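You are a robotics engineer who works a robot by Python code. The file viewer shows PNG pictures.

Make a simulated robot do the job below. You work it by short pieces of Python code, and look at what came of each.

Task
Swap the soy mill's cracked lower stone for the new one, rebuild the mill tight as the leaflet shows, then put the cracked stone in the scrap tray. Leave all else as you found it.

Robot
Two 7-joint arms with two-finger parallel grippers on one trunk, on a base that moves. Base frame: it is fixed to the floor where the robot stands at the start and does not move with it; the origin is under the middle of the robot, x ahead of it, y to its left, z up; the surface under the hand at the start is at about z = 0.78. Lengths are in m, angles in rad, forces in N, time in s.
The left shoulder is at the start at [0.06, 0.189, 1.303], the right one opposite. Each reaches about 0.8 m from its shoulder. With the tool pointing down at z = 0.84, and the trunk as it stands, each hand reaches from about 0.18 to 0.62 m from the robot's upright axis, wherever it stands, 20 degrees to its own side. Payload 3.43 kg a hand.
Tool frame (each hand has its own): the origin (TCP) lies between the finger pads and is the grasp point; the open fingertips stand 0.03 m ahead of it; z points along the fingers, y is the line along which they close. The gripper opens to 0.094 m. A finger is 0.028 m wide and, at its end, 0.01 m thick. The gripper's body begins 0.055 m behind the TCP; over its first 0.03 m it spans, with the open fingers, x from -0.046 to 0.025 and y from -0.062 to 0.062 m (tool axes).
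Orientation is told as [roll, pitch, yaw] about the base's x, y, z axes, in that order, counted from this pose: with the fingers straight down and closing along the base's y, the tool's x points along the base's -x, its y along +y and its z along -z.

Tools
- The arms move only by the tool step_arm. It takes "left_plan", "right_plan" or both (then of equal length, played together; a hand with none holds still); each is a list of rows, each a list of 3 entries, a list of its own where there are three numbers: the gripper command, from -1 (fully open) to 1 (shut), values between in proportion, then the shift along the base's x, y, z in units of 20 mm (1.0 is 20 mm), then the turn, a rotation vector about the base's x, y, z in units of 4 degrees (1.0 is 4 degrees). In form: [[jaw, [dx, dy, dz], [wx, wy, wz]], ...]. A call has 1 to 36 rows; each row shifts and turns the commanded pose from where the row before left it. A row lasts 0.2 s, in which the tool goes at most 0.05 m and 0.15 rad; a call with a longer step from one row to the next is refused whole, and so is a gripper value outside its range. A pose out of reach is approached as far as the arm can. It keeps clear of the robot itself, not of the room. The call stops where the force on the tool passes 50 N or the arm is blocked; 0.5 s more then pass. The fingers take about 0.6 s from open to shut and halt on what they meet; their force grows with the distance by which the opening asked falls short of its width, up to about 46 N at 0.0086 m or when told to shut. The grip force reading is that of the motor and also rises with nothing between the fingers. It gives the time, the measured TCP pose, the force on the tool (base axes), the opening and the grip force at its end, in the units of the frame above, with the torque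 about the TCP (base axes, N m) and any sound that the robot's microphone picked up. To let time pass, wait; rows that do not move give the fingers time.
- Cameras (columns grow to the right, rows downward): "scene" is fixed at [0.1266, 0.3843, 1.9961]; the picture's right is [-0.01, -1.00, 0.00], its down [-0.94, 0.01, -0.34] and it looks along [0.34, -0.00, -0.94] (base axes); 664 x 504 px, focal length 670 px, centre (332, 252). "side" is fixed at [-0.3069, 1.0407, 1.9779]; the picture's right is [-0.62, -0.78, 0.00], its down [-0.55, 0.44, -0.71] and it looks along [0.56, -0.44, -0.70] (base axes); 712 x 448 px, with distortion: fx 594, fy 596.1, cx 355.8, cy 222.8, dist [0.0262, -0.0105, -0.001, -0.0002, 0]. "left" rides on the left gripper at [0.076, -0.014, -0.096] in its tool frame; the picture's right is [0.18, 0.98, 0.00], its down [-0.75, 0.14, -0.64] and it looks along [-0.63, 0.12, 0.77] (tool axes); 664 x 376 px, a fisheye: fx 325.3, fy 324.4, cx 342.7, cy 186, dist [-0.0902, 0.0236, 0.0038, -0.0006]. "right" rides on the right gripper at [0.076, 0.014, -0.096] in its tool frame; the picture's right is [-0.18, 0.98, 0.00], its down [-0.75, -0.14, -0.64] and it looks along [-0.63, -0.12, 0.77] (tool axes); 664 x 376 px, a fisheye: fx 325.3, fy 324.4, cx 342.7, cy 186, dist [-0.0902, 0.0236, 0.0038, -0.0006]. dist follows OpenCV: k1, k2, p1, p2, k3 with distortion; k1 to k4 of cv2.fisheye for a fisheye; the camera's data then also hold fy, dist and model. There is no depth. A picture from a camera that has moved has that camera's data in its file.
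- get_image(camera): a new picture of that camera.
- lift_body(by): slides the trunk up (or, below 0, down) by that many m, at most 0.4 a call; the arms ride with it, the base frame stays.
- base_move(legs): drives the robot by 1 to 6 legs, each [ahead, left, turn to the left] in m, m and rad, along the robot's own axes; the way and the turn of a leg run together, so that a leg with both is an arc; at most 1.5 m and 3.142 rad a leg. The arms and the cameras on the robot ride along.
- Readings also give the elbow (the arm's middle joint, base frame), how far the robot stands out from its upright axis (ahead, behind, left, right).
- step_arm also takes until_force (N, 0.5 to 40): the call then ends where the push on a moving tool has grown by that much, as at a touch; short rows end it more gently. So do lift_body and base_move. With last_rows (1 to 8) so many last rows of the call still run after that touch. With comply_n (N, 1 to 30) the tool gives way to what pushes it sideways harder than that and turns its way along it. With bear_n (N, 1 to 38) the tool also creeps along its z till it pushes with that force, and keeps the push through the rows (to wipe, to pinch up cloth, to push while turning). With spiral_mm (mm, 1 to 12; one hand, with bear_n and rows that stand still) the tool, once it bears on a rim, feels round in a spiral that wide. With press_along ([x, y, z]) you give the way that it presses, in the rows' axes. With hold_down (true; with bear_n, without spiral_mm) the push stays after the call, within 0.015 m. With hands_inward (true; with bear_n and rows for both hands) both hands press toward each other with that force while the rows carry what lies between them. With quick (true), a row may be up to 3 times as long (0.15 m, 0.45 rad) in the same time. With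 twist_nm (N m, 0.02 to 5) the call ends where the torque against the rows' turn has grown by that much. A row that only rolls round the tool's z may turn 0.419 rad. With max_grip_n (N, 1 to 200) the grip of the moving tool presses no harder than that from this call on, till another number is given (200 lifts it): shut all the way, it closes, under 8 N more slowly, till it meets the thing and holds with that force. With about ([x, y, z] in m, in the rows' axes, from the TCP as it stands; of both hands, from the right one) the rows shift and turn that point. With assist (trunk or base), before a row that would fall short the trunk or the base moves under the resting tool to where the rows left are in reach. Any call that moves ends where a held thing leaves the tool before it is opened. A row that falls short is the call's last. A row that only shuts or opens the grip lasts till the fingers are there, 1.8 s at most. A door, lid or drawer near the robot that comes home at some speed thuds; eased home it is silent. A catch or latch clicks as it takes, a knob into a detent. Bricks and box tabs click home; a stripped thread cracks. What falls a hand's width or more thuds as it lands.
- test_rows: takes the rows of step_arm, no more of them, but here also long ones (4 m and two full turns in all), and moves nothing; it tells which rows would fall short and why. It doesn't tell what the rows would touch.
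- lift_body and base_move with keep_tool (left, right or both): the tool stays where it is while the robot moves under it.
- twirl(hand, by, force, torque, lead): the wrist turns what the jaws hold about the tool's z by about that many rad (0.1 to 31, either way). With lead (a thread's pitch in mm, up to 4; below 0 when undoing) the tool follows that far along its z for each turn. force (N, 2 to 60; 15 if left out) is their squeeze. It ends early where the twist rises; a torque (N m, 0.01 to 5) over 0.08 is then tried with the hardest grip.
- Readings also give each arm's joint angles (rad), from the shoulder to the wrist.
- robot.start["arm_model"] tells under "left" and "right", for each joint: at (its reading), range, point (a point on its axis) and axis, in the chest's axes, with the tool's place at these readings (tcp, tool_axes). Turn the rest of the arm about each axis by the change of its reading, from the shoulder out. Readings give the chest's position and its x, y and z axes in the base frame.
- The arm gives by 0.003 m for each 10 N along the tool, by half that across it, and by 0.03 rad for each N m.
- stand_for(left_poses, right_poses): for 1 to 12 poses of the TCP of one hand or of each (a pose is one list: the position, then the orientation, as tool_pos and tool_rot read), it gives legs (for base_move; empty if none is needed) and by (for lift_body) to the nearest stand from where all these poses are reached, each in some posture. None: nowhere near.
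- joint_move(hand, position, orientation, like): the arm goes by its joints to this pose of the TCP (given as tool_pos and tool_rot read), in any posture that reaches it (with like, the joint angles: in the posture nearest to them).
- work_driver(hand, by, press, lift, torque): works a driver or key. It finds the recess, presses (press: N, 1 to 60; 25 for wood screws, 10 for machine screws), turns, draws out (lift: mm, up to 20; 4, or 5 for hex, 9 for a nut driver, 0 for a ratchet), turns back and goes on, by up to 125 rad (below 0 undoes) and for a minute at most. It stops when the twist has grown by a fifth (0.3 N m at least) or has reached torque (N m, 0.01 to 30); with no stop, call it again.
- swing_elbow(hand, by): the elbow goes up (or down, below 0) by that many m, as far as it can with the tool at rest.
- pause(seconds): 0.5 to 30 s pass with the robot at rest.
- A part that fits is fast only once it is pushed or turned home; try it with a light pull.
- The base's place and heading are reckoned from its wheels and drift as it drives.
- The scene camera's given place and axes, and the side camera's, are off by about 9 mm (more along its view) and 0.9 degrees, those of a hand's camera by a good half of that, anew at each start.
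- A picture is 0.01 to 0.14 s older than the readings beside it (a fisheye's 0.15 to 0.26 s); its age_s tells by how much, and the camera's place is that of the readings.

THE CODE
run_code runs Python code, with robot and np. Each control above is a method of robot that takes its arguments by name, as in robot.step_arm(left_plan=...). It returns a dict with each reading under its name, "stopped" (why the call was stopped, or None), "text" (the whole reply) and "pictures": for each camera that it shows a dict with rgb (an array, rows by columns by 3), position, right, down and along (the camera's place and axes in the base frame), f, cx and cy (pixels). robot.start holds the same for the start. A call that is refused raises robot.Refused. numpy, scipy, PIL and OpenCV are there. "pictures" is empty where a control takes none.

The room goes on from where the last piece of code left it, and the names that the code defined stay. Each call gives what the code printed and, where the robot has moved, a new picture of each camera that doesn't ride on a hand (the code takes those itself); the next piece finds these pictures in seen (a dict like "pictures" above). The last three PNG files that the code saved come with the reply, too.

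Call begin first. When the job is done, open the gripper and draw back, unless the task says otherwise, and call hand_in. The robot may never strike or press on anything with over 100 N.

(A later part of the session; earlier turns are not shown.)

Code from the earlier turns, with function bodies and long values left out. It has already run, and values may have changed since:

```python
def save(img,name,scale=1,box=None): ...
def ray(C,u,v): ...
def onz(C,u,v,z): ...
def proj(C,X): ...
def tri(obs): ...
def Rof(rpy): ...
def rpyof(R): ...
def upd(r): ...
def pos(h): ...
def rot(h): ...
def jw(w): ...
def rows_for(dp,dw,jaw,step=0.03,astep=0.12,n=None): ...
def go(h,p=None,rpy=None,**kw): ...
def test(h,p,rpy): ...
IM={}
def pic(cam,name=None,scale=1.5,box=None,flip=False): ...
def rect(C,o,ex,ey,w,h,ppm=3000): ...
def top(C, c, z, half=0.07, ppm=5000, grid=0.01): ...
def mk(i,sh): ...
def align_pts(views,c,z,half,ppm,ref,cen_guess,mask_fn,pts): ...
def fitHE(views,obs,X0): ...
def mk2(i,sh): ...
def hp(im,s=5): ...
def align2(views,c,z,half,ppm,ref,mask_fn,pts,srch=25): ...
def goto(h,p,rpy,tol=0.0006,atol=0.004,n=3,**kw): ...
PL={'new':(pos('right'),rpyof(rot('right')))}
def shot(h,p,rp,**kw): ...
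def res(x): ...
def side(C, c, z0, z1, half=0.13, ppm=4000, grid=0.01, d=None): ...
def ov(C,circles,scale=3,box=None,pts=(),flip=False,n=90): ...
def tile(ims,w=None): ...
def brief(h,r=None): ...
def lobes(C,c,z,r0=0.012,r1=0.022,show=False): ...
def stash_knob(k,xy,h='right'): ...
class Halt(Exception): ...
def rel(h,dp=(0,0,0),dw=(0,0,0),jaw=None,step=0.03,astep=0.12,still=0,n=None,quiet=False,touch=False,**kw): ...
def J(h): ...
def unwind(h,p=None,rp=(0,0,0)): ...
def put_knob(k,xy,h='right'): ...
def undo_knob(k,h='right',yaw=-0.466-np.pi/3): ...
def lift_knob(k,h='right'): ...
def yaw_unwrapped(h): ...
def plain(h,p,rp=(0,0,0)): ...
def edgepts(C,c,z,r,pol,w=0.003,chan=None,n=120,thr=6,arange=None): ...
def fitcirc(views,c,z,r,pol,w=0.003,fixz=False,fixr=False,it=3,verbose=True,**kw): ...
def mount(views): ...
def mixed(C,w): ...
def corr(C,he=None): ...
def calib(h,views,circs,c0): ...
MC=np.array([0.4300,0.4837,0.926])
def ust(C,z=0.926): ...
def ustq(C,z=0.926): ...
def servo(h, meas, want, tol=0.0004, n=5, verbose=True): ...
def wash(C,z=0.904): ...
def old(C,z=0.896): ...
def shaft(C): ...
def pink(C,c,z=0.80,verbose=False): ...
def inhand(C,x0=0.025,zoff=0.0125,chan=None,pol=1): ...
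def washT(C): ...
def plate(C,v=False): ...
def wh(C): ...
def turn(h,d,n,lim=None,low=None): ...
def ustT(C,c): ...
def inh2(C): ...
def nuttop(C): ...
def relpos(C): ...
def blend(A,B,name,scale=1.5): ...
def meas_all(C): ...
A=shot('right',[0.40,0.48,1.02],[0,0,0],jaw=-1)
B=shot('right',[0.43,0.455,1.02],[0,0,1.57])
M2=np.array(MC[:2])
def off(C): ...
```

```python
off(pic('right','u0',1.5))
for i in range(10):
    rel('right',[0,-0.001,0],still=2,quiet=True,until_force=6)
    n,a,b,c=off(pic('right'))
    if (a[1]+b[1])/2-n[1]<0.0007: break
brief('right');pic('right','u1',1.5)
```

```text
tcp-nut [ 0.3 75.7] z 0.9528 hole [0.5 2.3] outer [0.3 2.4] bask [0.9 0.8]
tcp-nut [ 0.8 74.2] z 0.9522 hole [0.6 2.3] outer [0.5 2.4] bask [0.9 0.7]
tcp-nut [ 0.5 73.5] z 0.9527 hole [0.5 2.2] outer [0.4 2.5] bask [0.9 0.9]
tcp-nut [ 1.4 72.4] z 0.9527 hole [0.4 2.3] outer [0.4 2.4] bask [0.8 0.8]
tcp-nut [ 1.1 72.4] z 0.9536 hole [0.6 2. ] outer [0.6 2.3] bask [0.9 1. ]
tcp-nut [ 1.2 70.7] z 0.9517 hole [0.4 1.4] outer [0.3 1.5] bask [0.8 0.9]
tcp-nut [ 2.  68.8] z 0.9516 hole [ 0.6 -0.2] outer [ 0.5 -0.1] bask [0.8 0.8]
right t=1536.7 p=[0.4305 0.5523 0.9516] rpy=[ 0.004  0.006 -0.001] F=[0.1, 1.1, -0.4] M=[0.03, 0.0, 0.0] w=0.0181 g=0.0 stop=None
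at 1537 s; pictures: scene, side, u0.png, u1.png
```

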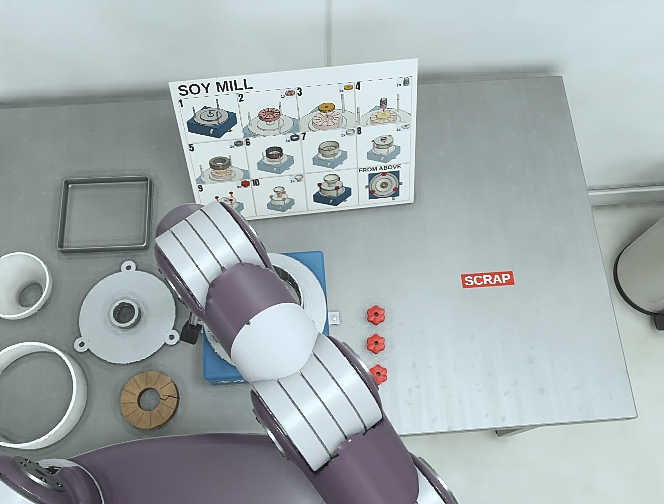

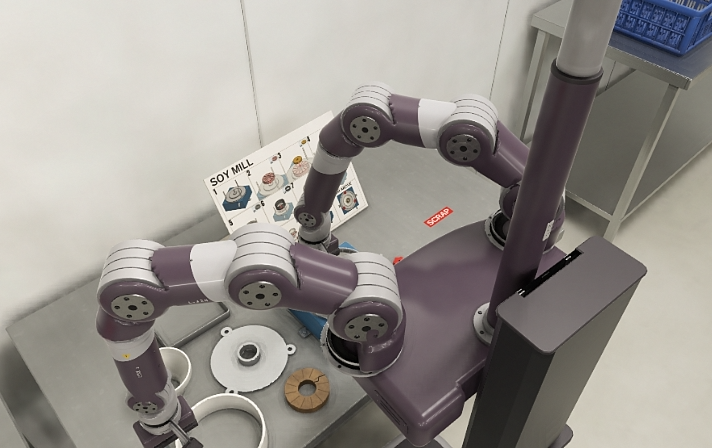

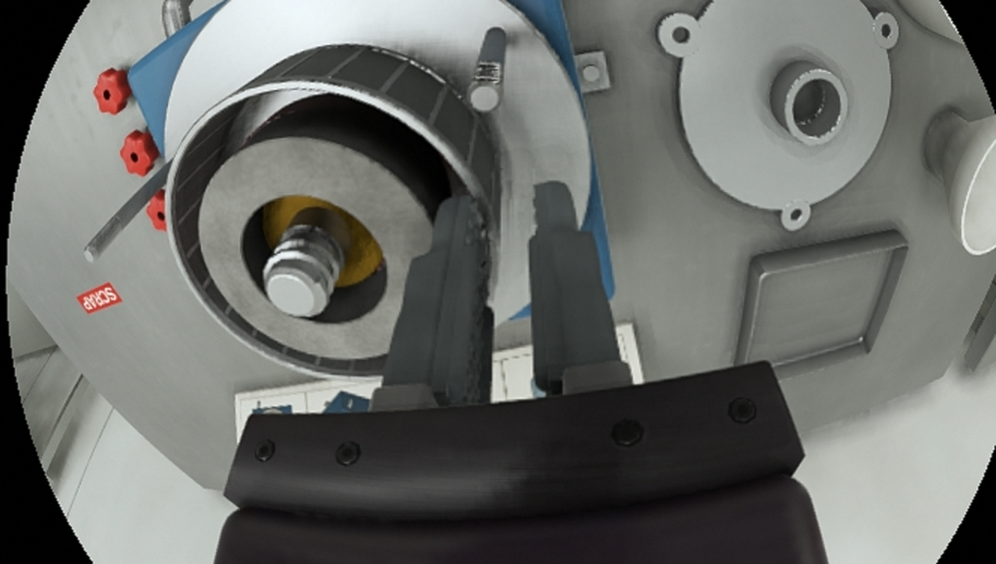

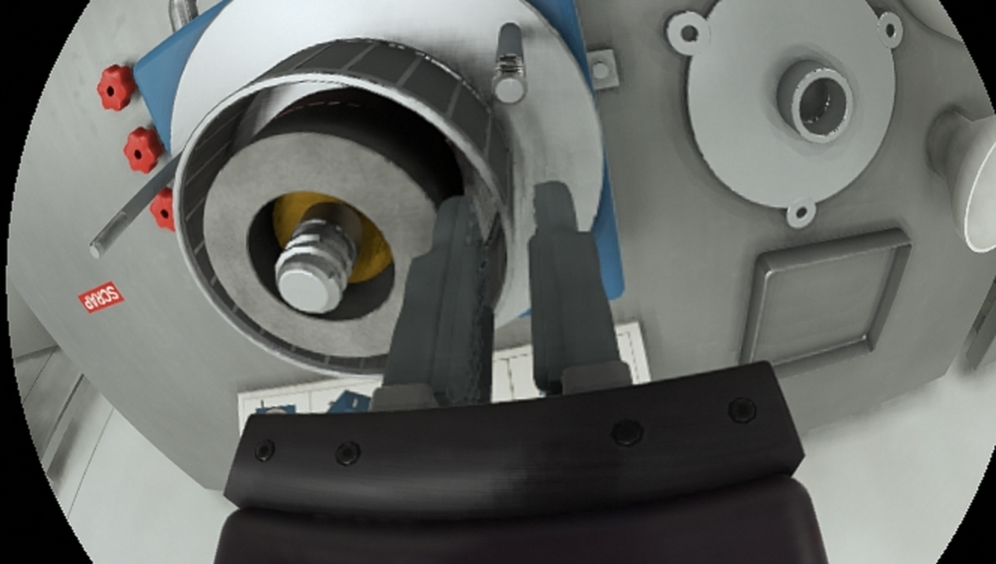

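```python
rel('right',[0,0.0012,0.004],still=1,quiet=True,until_force=5)
rel('right',[0,0,0.05],step=0.01,quiet=True)
C=shot('right',[0.42,0.48,1.02],[0,0,0],jaw=-1);off(C);print(fitcirc([C],M2,0.926,0.0295,1,fixr=True));IM['bA2']=C
go('right',[0.38,0.18,1.05],[0,0,0],jaw=jw(0.046),quiet=True)
goto('left',PL['hous'][0],[0,0,0],until_force=6)
rel('left',jaw=1,still=6,max_grip_n=45)
C=pic('left','h_grip',1.5)
x=fitcirc([C],C['tp'][:2]+[0.001,-0.0863],C['tp'][2]-0.012,0.085,1,fixr=True);print(x[:3]-C['tp'])
rel('left',[0,0,0.03],step=0.01,still=2)
C=pic('left','h_up',1.5)
blend(C,IM['hous_hold'],'bl')
for k in ['h_up','hous_hold','hous_in']:
    C=IM[k];x=fitcirc([C],C['tp'][:2]+[0.001,-0.0863],C['tp'][2]-0.012,0.085,1,fixr=True);print(k,x[:3]-C['tp'])
```

```text
tcp-nut [-9.6 -3.5] z 1.0219 hole [-0.6  0. ] outer [-0.6 -0.1] bask [-0.1  0.6]
circle [0.4298 0.4836 0.9254 0.0295] n [120] mad 0.21
[0.4298 0.4836 0.9254 0.0295]
left t=1547.3 p=[0.2981 0.9801 0.8476] rpy=[ 0.002 -0.001 -0.001] F=[0.0, 0.4, 0.5] M=[0.01, 0.0, -0.01] w=0.0238 g=0.1 stop=None 
left t=1549.1 p=[0.2983 0.9804 0.8477] rpy=[ 0.002 -0.001 -0.001] F=[0.2, 0.7, 0.7] M=[-0.15, 0.01, -0.05] w=0.0048 g=45.7 stop=None 
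circle [0.3    0.8944 0.8374 0.085 ] n [73] mad 0.21
[ 0.0017 -0.086  -0.0103]
left t=1550.7 p=[0.297  0.9793 0.8773] rpy=[-0.001 -0.002 -0.003] F=[-0.6, 0.2, -0.7] M=[0.12, -0.03, 0.0] w=0.0048 g=45.6 stop=None 
circle [0.2987 0.8934 0.8672 0.085 ] n [72] mad 0.21
h_up [ 0.0017 -0.0859 -0.0101]
circle [0.433  0.4822 1.0266 0.085 ] n [75] mad 0.19
hous_hold [ 0.0015 -0.0863 -0.0115]
circle [0.4322 0.4824 0.9265 0.085 ] n [73] mad 0.16
hous_in [ 0.0017 -0.0859 -0.0116]
at 1551 s; pictures: scene, side, h_grip.png, h_up.png, bl.png
```

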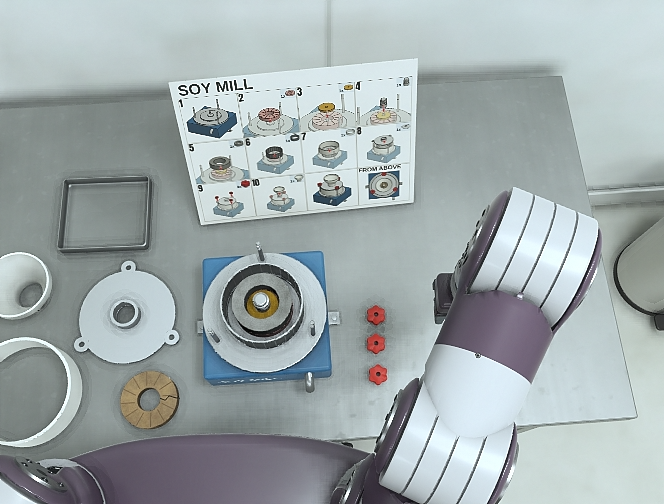

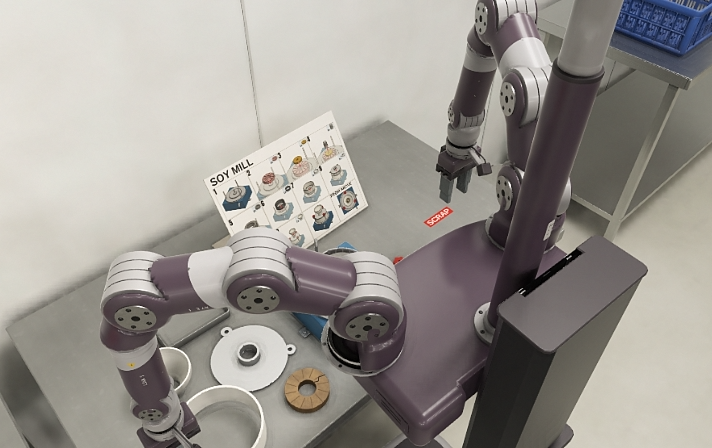

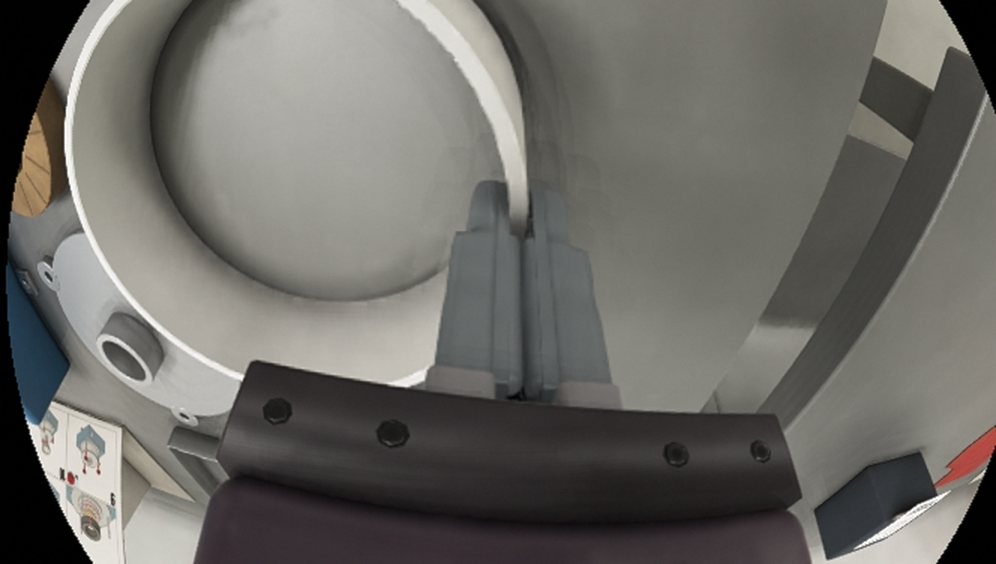

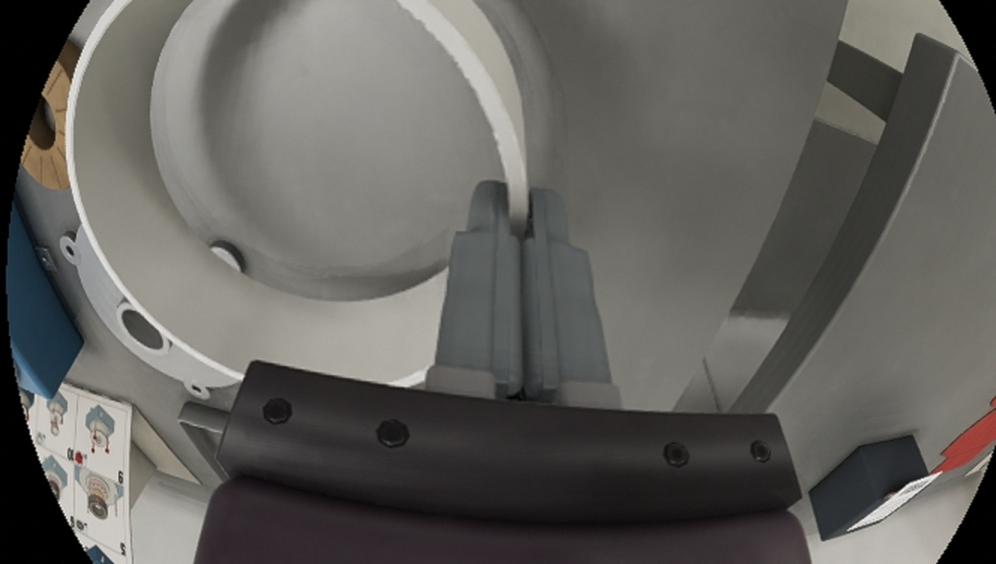

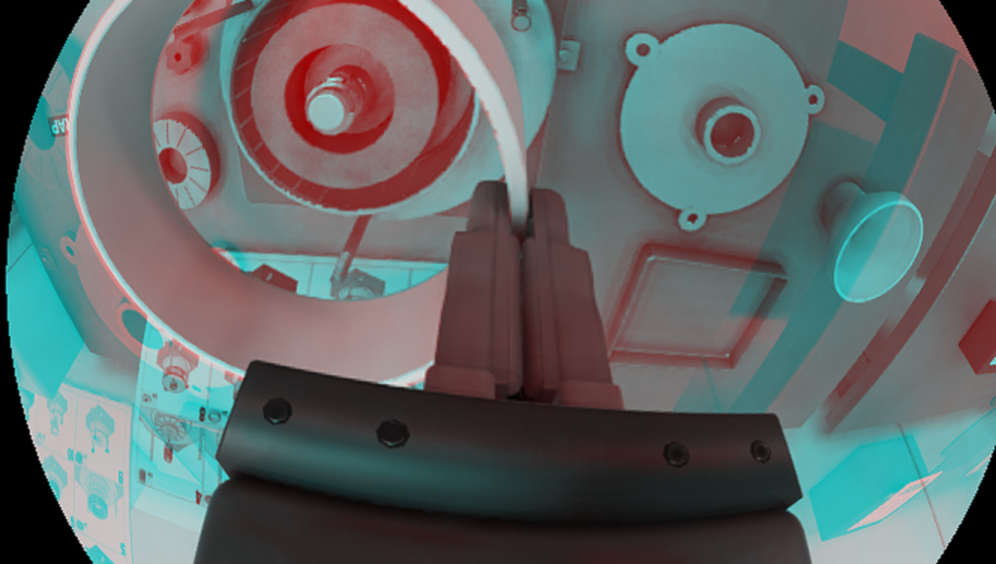

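```python
rel('left',[0,0,-0.025],step=0.01,quiet=True)
rel('left',[0,0,-0.008],step=0.002,until_force=4,touch=True,still=1)
rel('left',jaw=1,still=4,max_grip_n=5)
r=rel('left',[0,0,0.0003],jaw=jw(0.009))
r=rel('left',[0,0,0.0003])
rel('left',[0,0,0.0035],still=2)
rel('left',jaw=1,still=6,max_grip_n=45)
C=pic('left');x=fitcirc([C],C['tp'][:2]+[0.001,-0.0863],C['tp'][2]-0.014,0.085,1,fixr=True);print(x[:3]-C['tp'])
rel('left',[0,0,0.03],step=0.01,still=2)
go('left',[0.2976,0.98,1.05],[0,0,0],quiet=True,step=0.025)
goto('left',[0.4290,0.5697,1.05],[0,0,0],step=0.025)
C=pic('left','h_over',1.5);x=fitcirc([C],C['tp'][:2]+[0.001,-0.0863],C['tp'][2]-0.014,0.085,1,fixr=True);print(x[:3]-C['tp'])
off(C)
for k in ['hous_hold','hous_in']: off(IM[k])
```

```text
left t=1553.0 p=[0.2974 0.9795 0.847 ] rpy=[-0.001 -0.004 -0.003] F=[-0.3, 0.0, -0.6] M=[0.12, 0.01, 0.03] w=0.0048 g=46.3 stop=stopped in row 4 (left hand): FORCE 
left t=1554.0 p=[0.2974 0.9792 0.8469] rpy=[-0.001 -0.002 -0.003] F=[-0.3, -0.2, 0.2] M=[0.05, 0.05, 0.04] w=0.0053 g=7.3 stop=None 
left t=1554.6 p=[0.2964 0.9795 0.8465] rpy=[-0.003 -0.002 -0.003] F=[0.3, -0.2, -0.1] M=[0.02, -0.03, -0.01] w=0.0084 g=0.0 stop=None 
left t=1555.0 p=[0.2967 0.9795 0.8485] rpy=[-0.003 -0.002 -0.003] F=[0.8, 1.0, 0.9] M=[0.01, -0.02, 0.01] w=0.0084 g=0.1 stop=None 
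left t=1555.7 p=[0.2961 0.98   0.8518] rpy=[-0.001 -0.002 -0.003] F=[-0.3, -0.2, -0.1] M=[0.03, -0.04, -0.01] w=0.0084 g=0.0 stop=None 
left t=1557.5 p=[0.296  0.9796 0.8516] rpy=[-0.001 -0.002 -0.003] F=[0.1, -0.8, 0.1] M=[0.01, 0.03, 0.03] w=0.0045 g=46.1 stop=None 
circle [0.298  0.8936 0.8369 0.085 ] n [76] mad 0.22
[ 0.002  -0.086  -0.0147]
left t=1558.7 p=[0.2963 0.9793 0.8823] rpy=[ 0.001 -0.002 -0.003] F=[0.5, -0.1, -1.2] M=[0.14, 0.0, 0.04] w=0.0045 g=45.7 stop=None 
left t=1567.0 p=[0.4278 0.5704 1.05  ] rpy=[-0.001 -0.001 -0.001] F=[0.2, -1.0, -0.7] M=[0.09, -0.01, 0.02] w=0.0046 g=46.1 stop=None 
circle [0.43   0.4845 1.0349 0.085 ] n [76] mad 0.13
[ 0.0022 -0.0859 -0.0151]
tcp-nut [-1.1 87.7] z 1.05 hole [ 0.6 -0.1] outer [ 0.8 -0.2] bask [1.9 0.3]
tcp-nut [ 2.2 86.3] z 1.0381 hole [ 0. -0.] outer [0.1 0.1] bask [0.3 0.1]
tcp-nut [-0.2 87. ] z 0.9381 hole [0.  0.2] outer [0.1 0.1] bask [-0.4  0.6]
at 1567 s; pictures: scene, side, h_over.png
```

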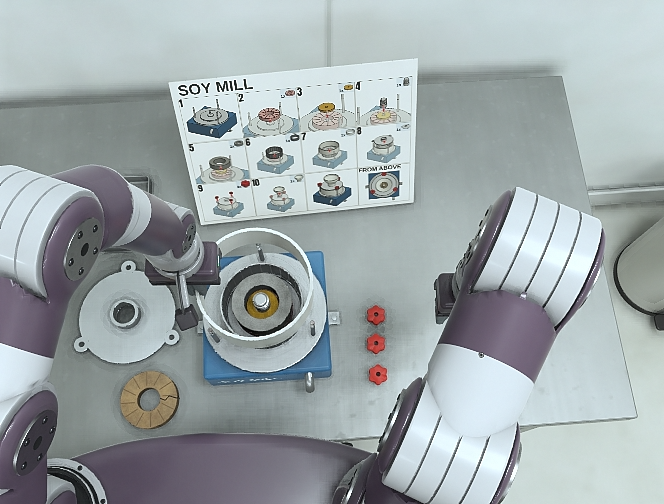

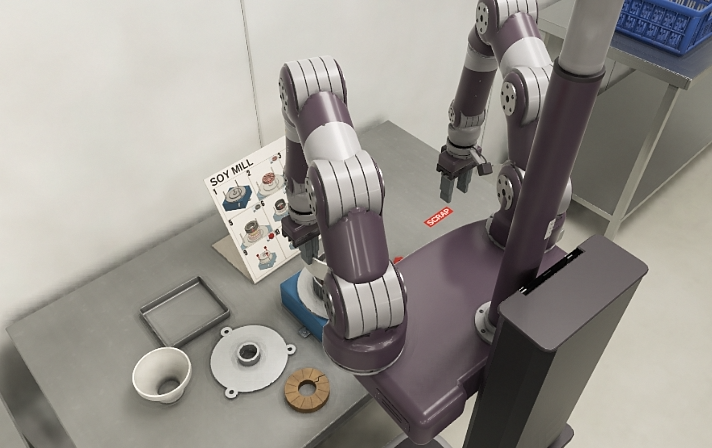

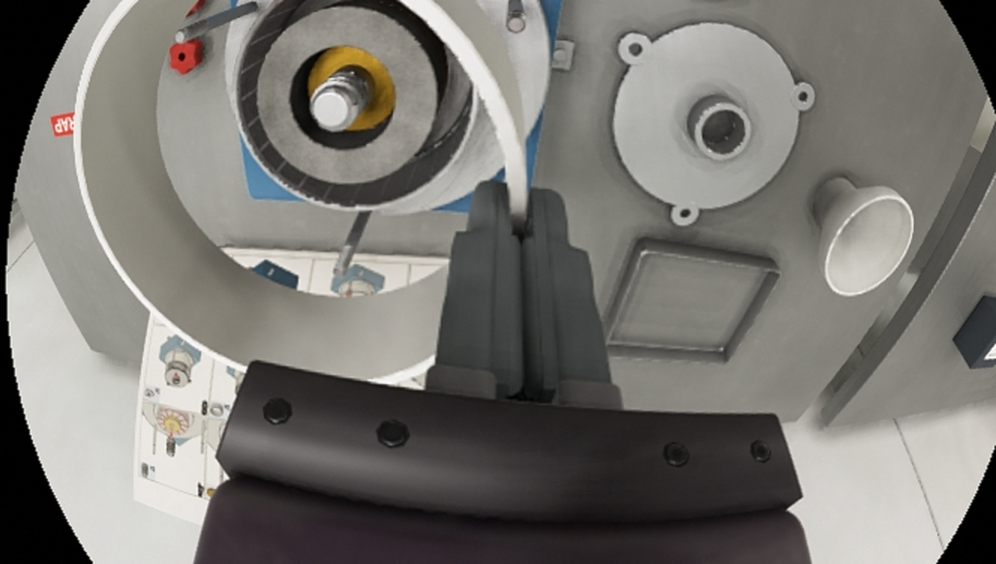

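```python
goto('left',[0.4282,0.5695,1.027],[0,0,0],until_force=4,step=0.01)
cen=lambda C:(nuttop(C)+ustq(C))/2
C=servo('left',cen,[-0.0017,0.0863],tol=0.0005,n=4)
r=rel('left',[0,0,-0.02],step=0.004,until_force=3,touch=True,still=1)
C=pic('left','h_mid',1.5);off(C)
if not r['stopped']:
    r=rel('left',[0,0,-0.05],step=0.005,until_force=4,touch=True,still=1)
    C=pic('left','h_low',1.5);off(C)
```

```text
left t=1569.9 p=[0.4271 0.5702 1.0258] rpy=[-0.005 -0.002  0.   ] F=[-0.7, 0.5, -2.1] M=[0.13, 0.0, 0.03] w=0.0046 g=45.8 stop=None 
servo err [-0.3 -1.4] z 1.0258
servo err [1.1 0.3] z 1.0253
servo err [-0.7  0.2] z 1.0252
servo err [ 0.3 -0.2] z 1.0248
left t=1573.7 p=[0.4286 0.5703 1.0049] rpy=[-0.003 -0.002  0.   ] F=[0.8, -0.6, -1.1] M=[0.16, 0.01, 0.02] w=0.0046 g=45.6 stop=None 
tcp-nut [-1.  85.6] z 1.0049 hole [ 0.5 -0.1] outer [ 0.7 -0.3] bask [1.  0.6]
left t=1576.1 p=[0.4279 0.5682 0.9547] rpy=[-0.005 -0.002  0.   ] F=[-0.3, 0.4, -0.7] M=[0.11, -0.02, 0.03] w=0.0046 g=46.3 stop=None 
tcp-nut [-1.6 85.5] z 0.9547 hole [ 0.7 -0.3] outer [ 0.8 -0.4] bask [1.1 0.4]
at 1576 s; pictures: scene, side, h_mid.png, h_low.png
```

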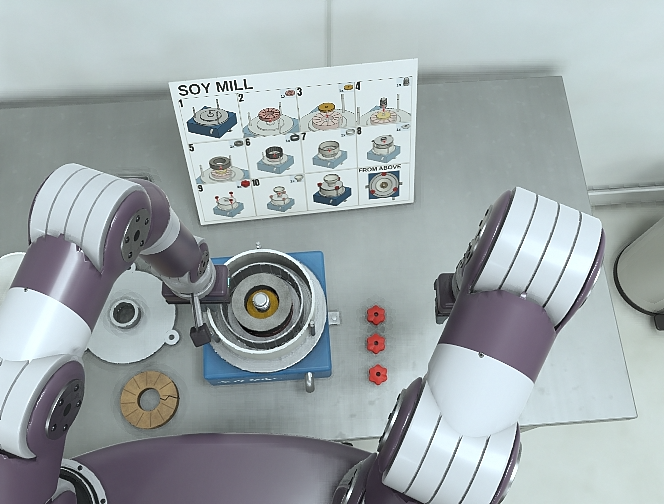

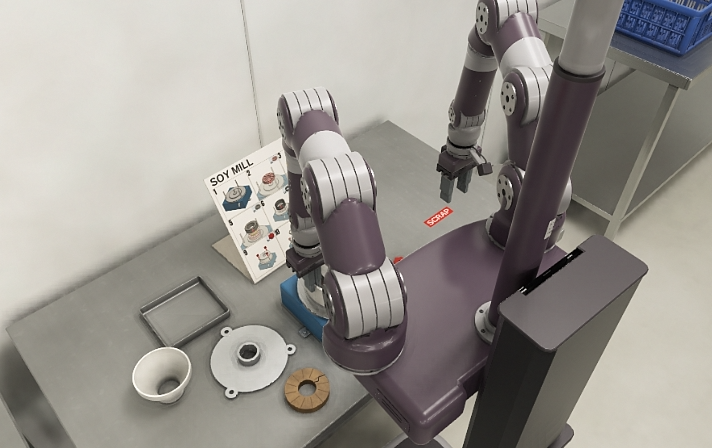

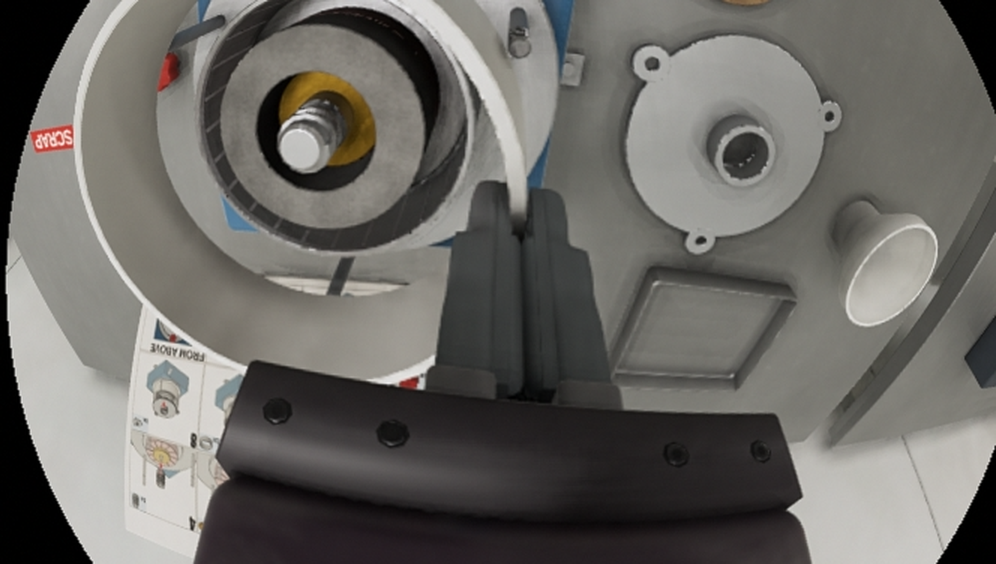

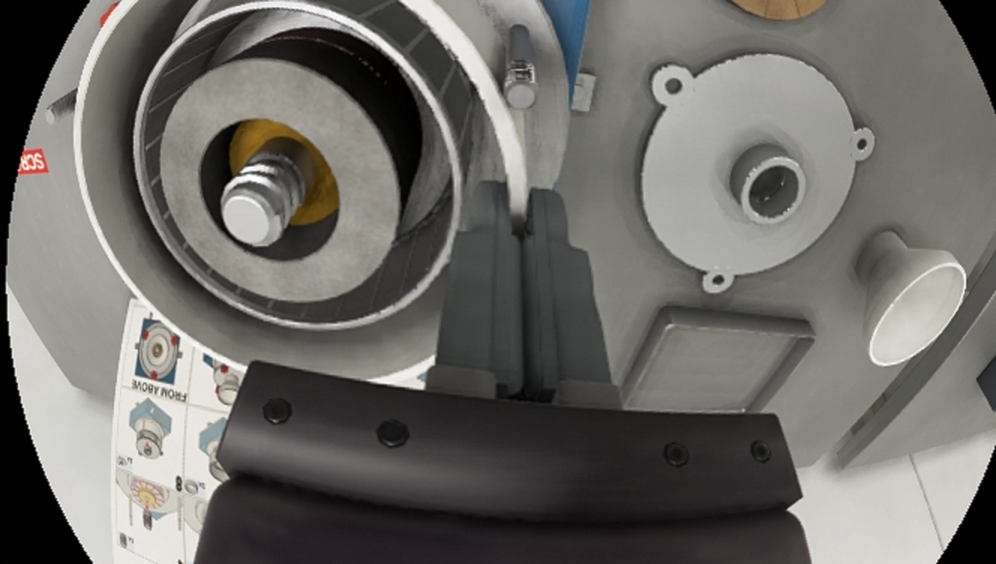

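```python
rel('left',[0,0.0008,-0.008],step=0.004,until_force=4,still=1,quiet=True)
C=servo('left',nuttop,[-0.0015,0.0864],tol=0.0005,n=3)
r=rel('left',[0,0,-0.010],step=0.0015,until_force=5,touch=True,still=1)
C=pic('left','h_seat',1.5);off(C)
x=fitcirc([C],C['tp'][:2]+[0.001,-0.0863],C['tp'][2]-0.014,0.085,1,fixr=True);print(x[:3]-C['tp'])
if r['stopped'] and x[2]<0.9285:
    rel('left',jaw=1,still=4,max_grip_n=5)
    rel('left',[0,0,0.0003],jaw=jw(0.009),still=3)
    rel('left',[0,0,0.03],step=0.005,until_force=5)
    C=shot('left',[0.42,0.50,1.03],[0,0,0]);save(C['rgb'],'h_after.png',1.5);off(C);fitcirc([C],M2,0.926,0.085,1,fixr=True)
```

```text
servo err [ 0.8 -1.2] z 0.9471
servo err [ 0.5 -0.1] z 0.9468
servo err [ 0.4 -0.2] z 0.9468
left t=1580.6 p=[0.4294 0.5692 0.942 ] rpy=[-0.005  0.     0.   ] F=[0.1, -1.1, -0.8] M=[0.07, 0.03, -0.02] w=0.0046 g=46.1 stop=stopped in row 7 (left hand): FORCE 
tcp-nut [-1.8 87.2] z 0.942 hole [0.5 0.1] outer [ 0.6 -0.2] bask [0.8 0.8]
circle [0.4313 0.483  0.9275 0.085 ] n [74] mad 0.21
[ 0.0019 -0.0862 -0.0145]
left t=1581.7 p=[0.4291 0.5672 0.9424] rpy=[-0.003  0.     0.   ] F=[0.8, 1.2, -1.1] M=[0.06, 0.0, 0.01] w=0.005 g=7.7 stop=None 
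left t=1582.9 p=[0.4296 0.5676 0.9423] rpy=[-0.002  0.004  0.   ] F=[0.0, -0.1, 0.1] M=[0.01, 0.01, -0.03] w=0.0082 g=0.0 stop=None 
left t=1584.6 p=[0.4281 0.5687 0.972 ] rpy=[-0.002  0.002  0.   ] F=[-0.3, 0.0, 0.2] M=[0.0, -0.01, -0.01] w=0.0082 g=0.0 stop=None 
tcp-nut [-8.6 16.9] z 1.0288 hole [-0.7  0.3] outer [-0.5  0.1] bask [-1.3 -2. ]
circle [0.4294 0.4831 0.9256 0.085 ] n [78] mad 0.18
at 1586 s; pictures: scene, side, h_seat.png, h_after.png
```

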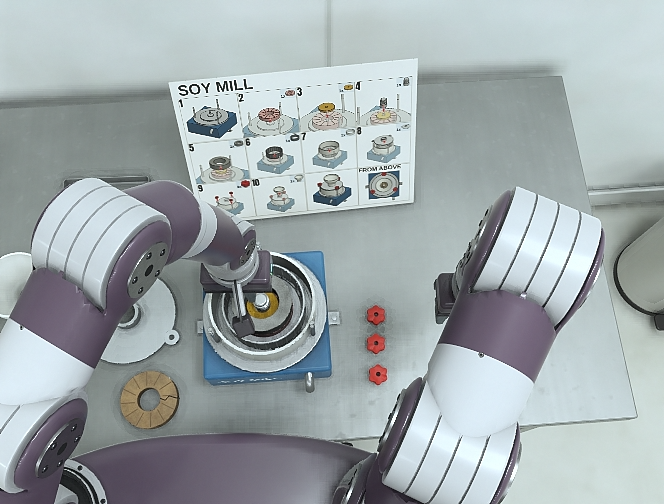

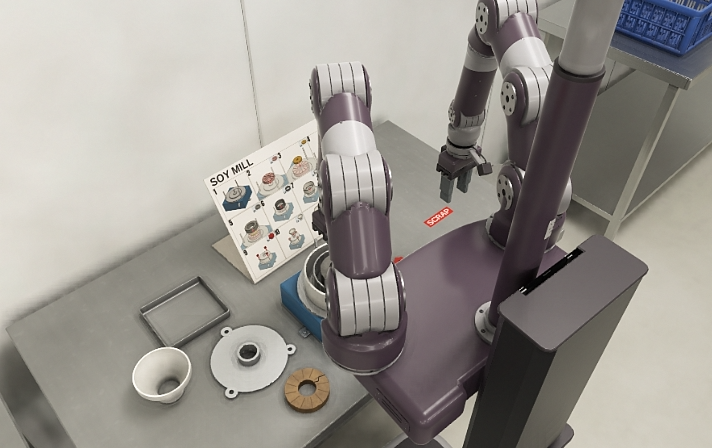

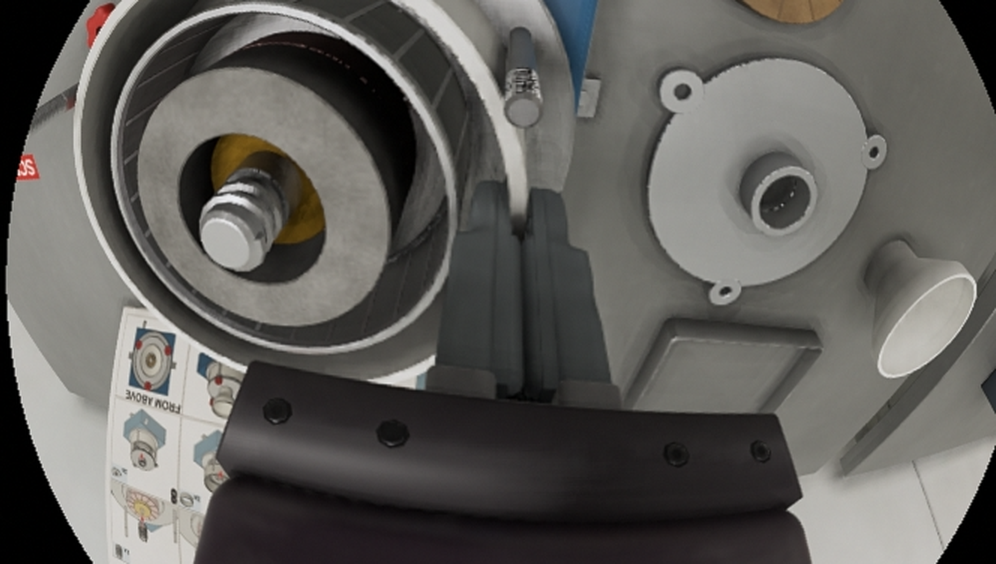

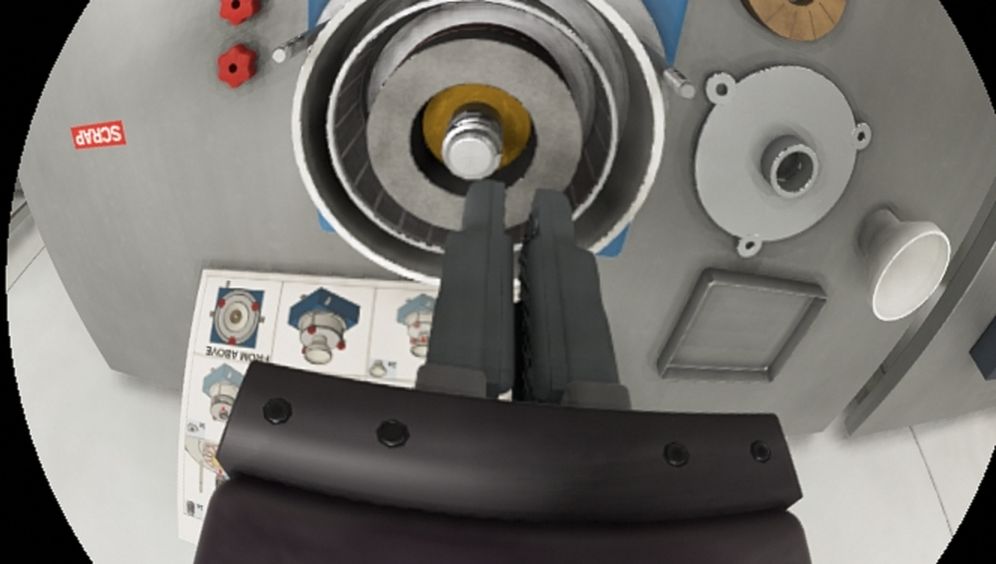

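```python
def off2(C):
    n=nuttop(C);a=fitcirc([C],M2,0.926,0.0295,1,w=0.004,fixz=True,verbose=False)
    c=fitcirc([C],M2+BOFF,0.9222,0.067,1,w=0.003,fixz=True,verbose=False)
    h=fitcirc([C],M2,0.926,0.085,1,fixz=True,verbose=False)
    print('tcp-nut',((C['tp'][:2]-n)*1000).round(1),'z',C['tp'][2],'ust',((a[:2]-n)*1000).round(1),'bask',((c[:2]-n)*1000).round(1),round(c[3],4),'hous',((h[:2]-n)*1000).round(1),round(h[3],4));return n,a,c,h
BOFF=np.array([-0.001,-0.002])
A=shot('left',[0.41,0.485,1.03],[0,0,0],jaw=-1);off2(A);save(A['rgb'],'A.png',1.5)
B=shot('left',[0.43,0.505,1.03],[0,0,-1.57]);off2(B);save(B['rgb'],'B.png',1.5)
print(fitcirc([A,B],M2+BOFF,0.9222,0.067,1));print(fitcirc([A,B],M2,0.926,0.085,1))
off2(IM['oA']);off2(IM['oB'])
```

```text
tcp-nut [-19.4   1.2] z 1.0302 ust [-0.4 -0.3] bask [-1.2 -2.8] 0.0668 hous [-0.5 -0.8] 0.0846
tcp-nut [-0.9 21.3] z 1.0294 ust [ 0.8 -0.2] bask [ 0.4 -2.6] 0.0668 hous [ 0.8 -0.6] 0.0844
circle [0.4304 0.4804 0.9216 0.067 ] n [119, 120] mad 0.46
[0.4304 0.4804 0.9216 0.067 ]
circle [0.4304 0.4829 0.9257 0.0848] n [97, 102] mad 0.32
[0.4304 0.4829 0.9257 0.0848]
tcp-nut [-12.1  -2.1] z 1.0699 ust [-1.4  0.6] bask [-1.5  0.8] 0.0668 hous [-1.3  0.6] 0.0846
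tcp-nut [ 0.7 25.8] z 1.0695 ust [0.3 0.1] bask [0.5 0. ] 0.0666 hous [0.4 0.1] 0.0842
at 1590 s; pictures: scene, side, A.png, B.png
```

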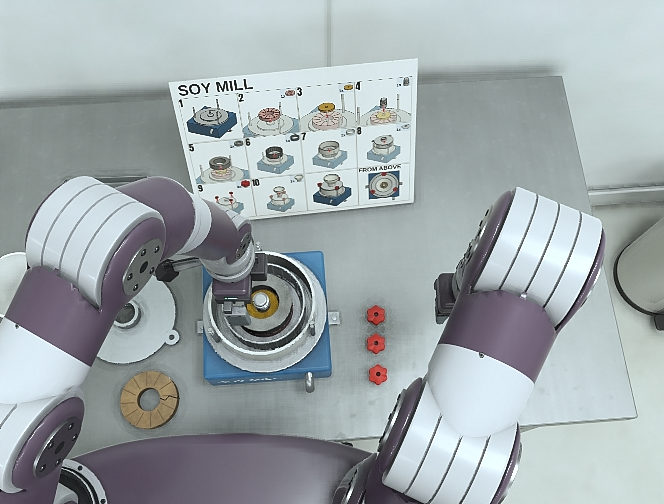

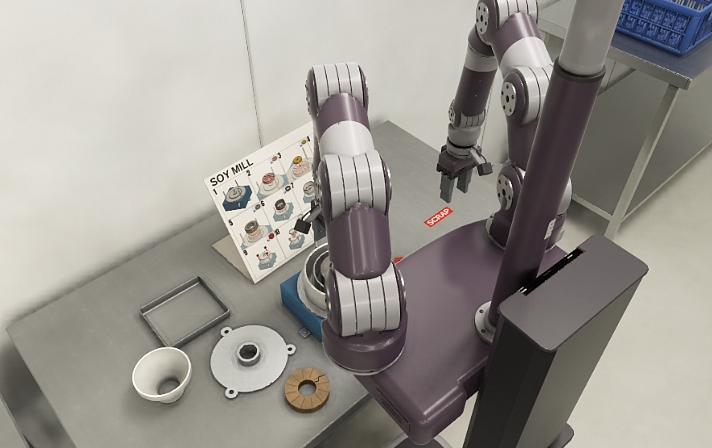

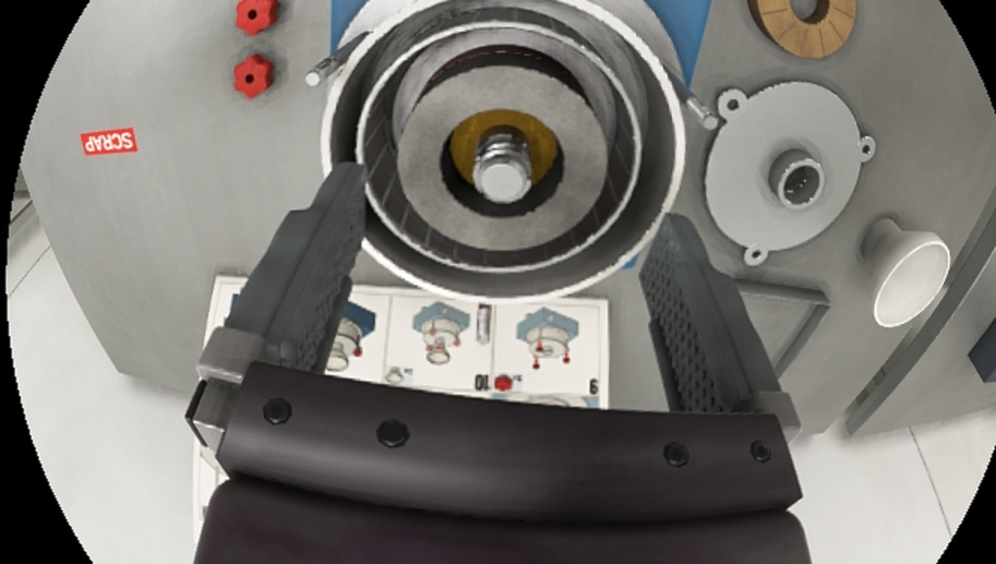

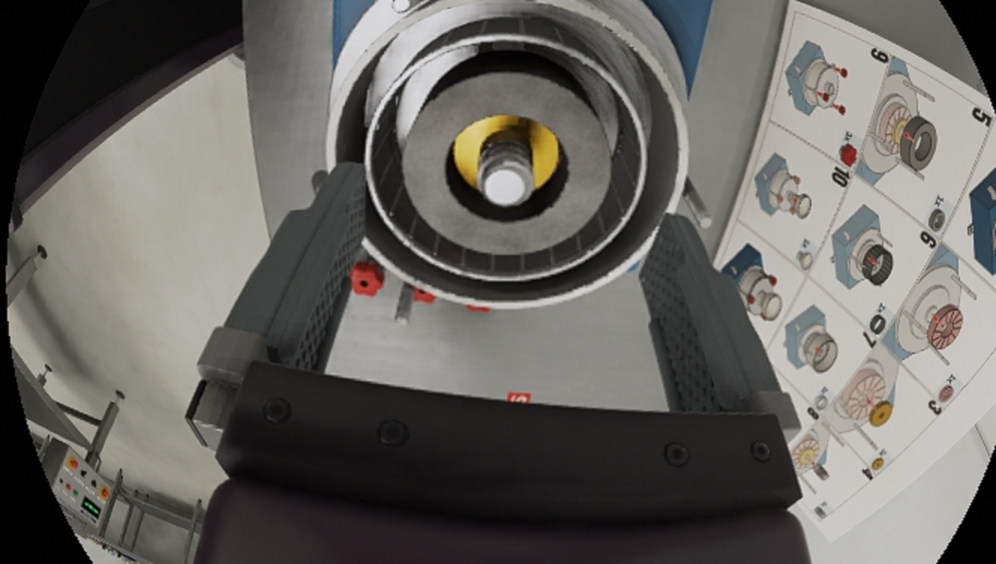

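```python
go('left',[0.43,0.55,1.02],[0,0,0],jaw=jw(0.036),quiet=True)
goto('left',[0.4300,0.5622,0.961],[0,0,0],until_force=4,step=0.015)
C=servo('left',nuttop,[-0.0008,0.0797],tol=0.0005,n=4)
off2(C)
r=rel('left',[0,0,-0.0125],step=0.002,until_force=3,touch=True,still=1)
BOFF=np.array([0,-0.002])
off2(pic('left','u0',1.5))
```

```text
left t=1599.1 p=[0.4308 0.5622 0.9611] rpy=[-0.001  0.003 -0.001] F=[0.4, -0.2, 0.1] M=[0.01, 0.02, 0.0] w=0.0359 g=0.0 stop=None 
servo err [-0.6  0.7] z 0.9611
servo err [-0.2 -0.9] z 0.9615
servo err [-0.3 -0.2] z 0.9607
tcp-nut [-0.5 79.9] z 0.9607 ust [ 0.5 -0. ] bask [-0.4 -2.3] 0.067 hous [ 0.6 -0.5] 0.0852
left t=1602.5 p=[0.4297 0.5615 0.9497] rpy=[-0.001  0.003 -0.001] F=[-0.8, 0.5, 0.5] M=[0.01, 0.02, -0.01] w=0.0359 g=0.0 stop=None 
tcp-nut [-0.1 79.6] z 0.9497 ust [ 0.4 -0. ] bask [-0.5 -2.2] 0.0674 hous [ 0.5 -0.5] 0.0858
at 1603 s; pictures: scene, side, u0.png
```

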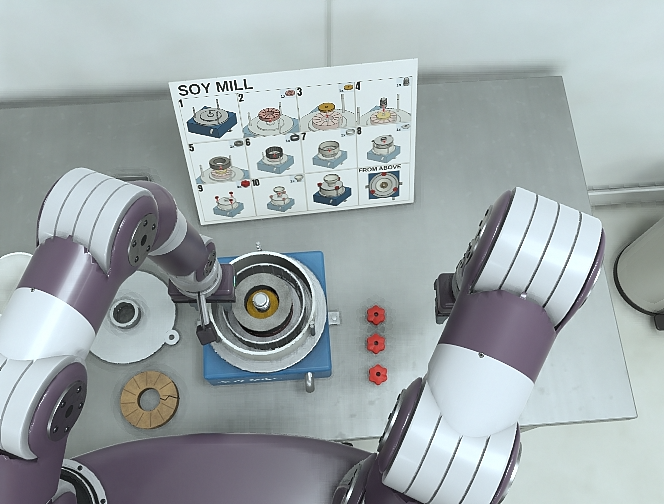

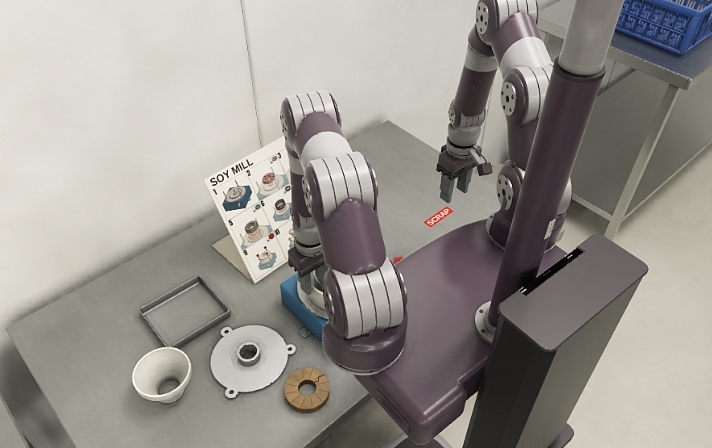

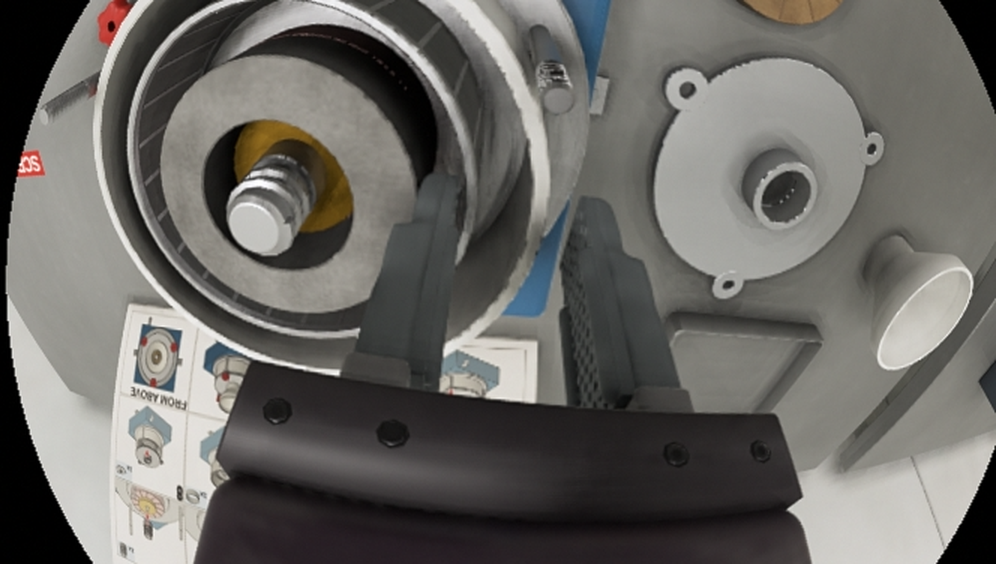

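```python
rel('left',[0.0005,0,-0.001],still=1,quiet=True,until_force=4)
for i in range(10):
    rel('left',[0.0001,0.0008,0],still=2,quiet=True,until_force=6)
    n,a,c,h=off2(pic('left'));BOFF=c[:2]-n
    if c[1]-n[1]>-0.0005: break
rel('left',[0,-0.001,0.004],still=1,quiet=True,until_force=5)
rel('left',[0,0,0.05],step=0.01,quiet=True)
A=shot('left',[0.41,0.485,1.03],[0,0,0],jaw=jw(0.07));off2(A);save(A['rgb'],'A.png',1.5);IM['inside_done']=A
print(fitcirc([A],M2+BOFF,0.9222,0.067,1,fixr=True),fitcirc([A],M2,0.926,0.0295,1,fixr=True),fitcirc([A],M2,0.926,0.085,1,fixr=True))
```

```text
tcp-nut [-0.5 81.1] z 0.9486 ust [ 0.4 -0. ] bask [-0.6 -2.1] 0.0676 hous [ 0.6 -0.5] 0.0861
tcp-nut [-0.5 81.1] z 0.9486 ust [0.4 0. ] bask [-0.5 -2.1] 0.0676 hous [ 0.7 -0.4] 0.0861
tcp-nut [ 0.2 81.6] z 0.9479 ust [ 0.5 -0.1] bask [-0.5 -1. ] 0.067 hous [ 0.6 -0.6] 0.0854
tcp-nut [ 1.1 82.9] z 0.9484 ust [ 0.5 -0.1] bask [-0.   0.3] 0.0671 hous [ 0.7 -0.5] 0.0855
tcp-nut [-21.9   2. ] z 1.031 ust [ 0.6 -0.1] bask [0.1 0.1] 0.067 hous [ 1.  -0.4] 0.0851
circle [0.4303 0.4849 0.9222 0.067 ] n [112] mad 0.21
circle [0.4305 0.4847 0.9266 0.0295] n [120] mad 0.22
circle [0.4309 0.4844 0.9263 0.085 ] n [94] mad 0.24
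[0.4303 0.4849 0.9222 0.067 ] [0.4305 0.4847 0.9266 0.0295] [0.4309 0.4844 0.9263 0.085 ]
at 1610 s; pictures: scene, side, A.png
```

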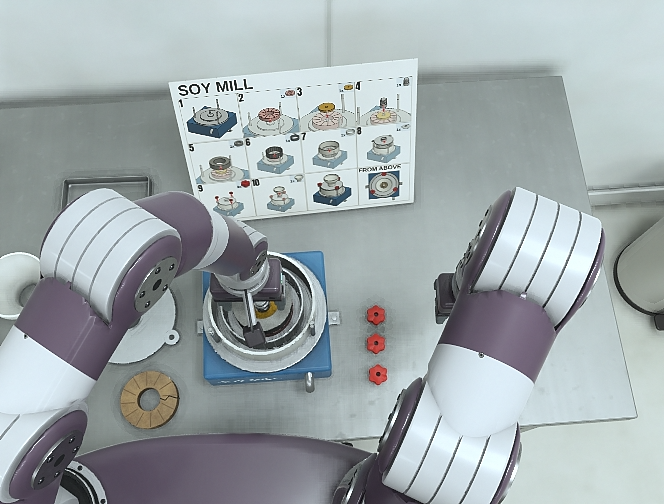

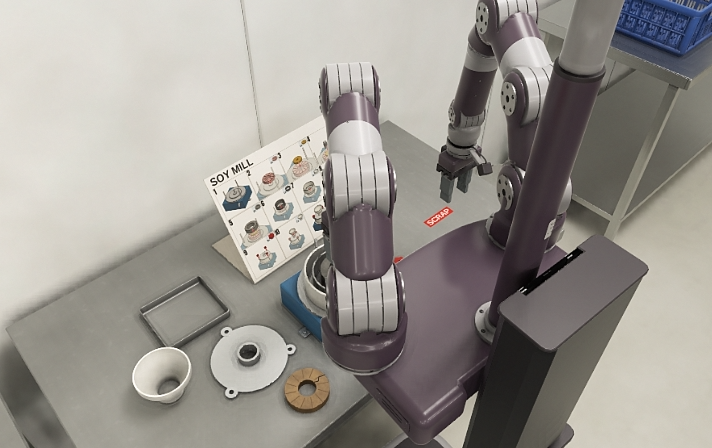

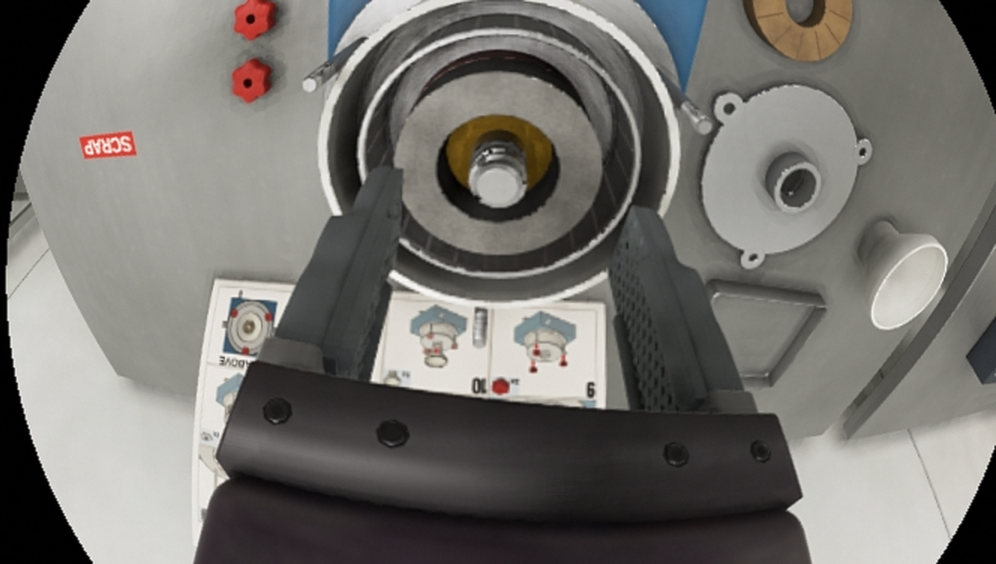

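```python
go('left',[PL['lid'][0][0],PL['lid'][0][1],1.0],[0,0,0],quiet=True)
goto('left',PL['lid'][0]+[0,0,0.04],[0,0,0])
goto('left',PL['lid'][0]+[0,0,0.0],[0,0,0],until_force=6,step=0.01)
C=pic('left','l_pre',1.5);blend(C,IM['lid_rel'],'bl')
save(IM['lid_in']['rgb'],'li.png',1.5)
print(IM['lid_rel']['tp'],IM['lid_pre']['tp'],IM['lid_in']['tp'],IM['lid_hold']['tp'])
```

```text
left t=1615.2 p=[0.4454 0.7448 0.8606] rpy=[ 0.001  0.    -0.005] F=[1.1, -0.1, -0.3] M=[0.0, 0.01, -0.02] w=0.0699 g=0.1 stop=None 
left t=1618.9 p=[0.4443 0.7452 0.8211] rpy=[-0.001  0.    -0.006] F=[-0.3, -0.4, -0.8] M=[0.01, 0.0, -0.02] w=0.0699 g=0.1 stop=None 
[0.4457 0.7455 0.8211] [0.4455 0.7448 0.8365] [0.4311 0.4838 0.9666] [0.4309 0.4843 1.0014]
at 1619 s; pictures: scene, side, l_pre.png, bl.png, li.png
```

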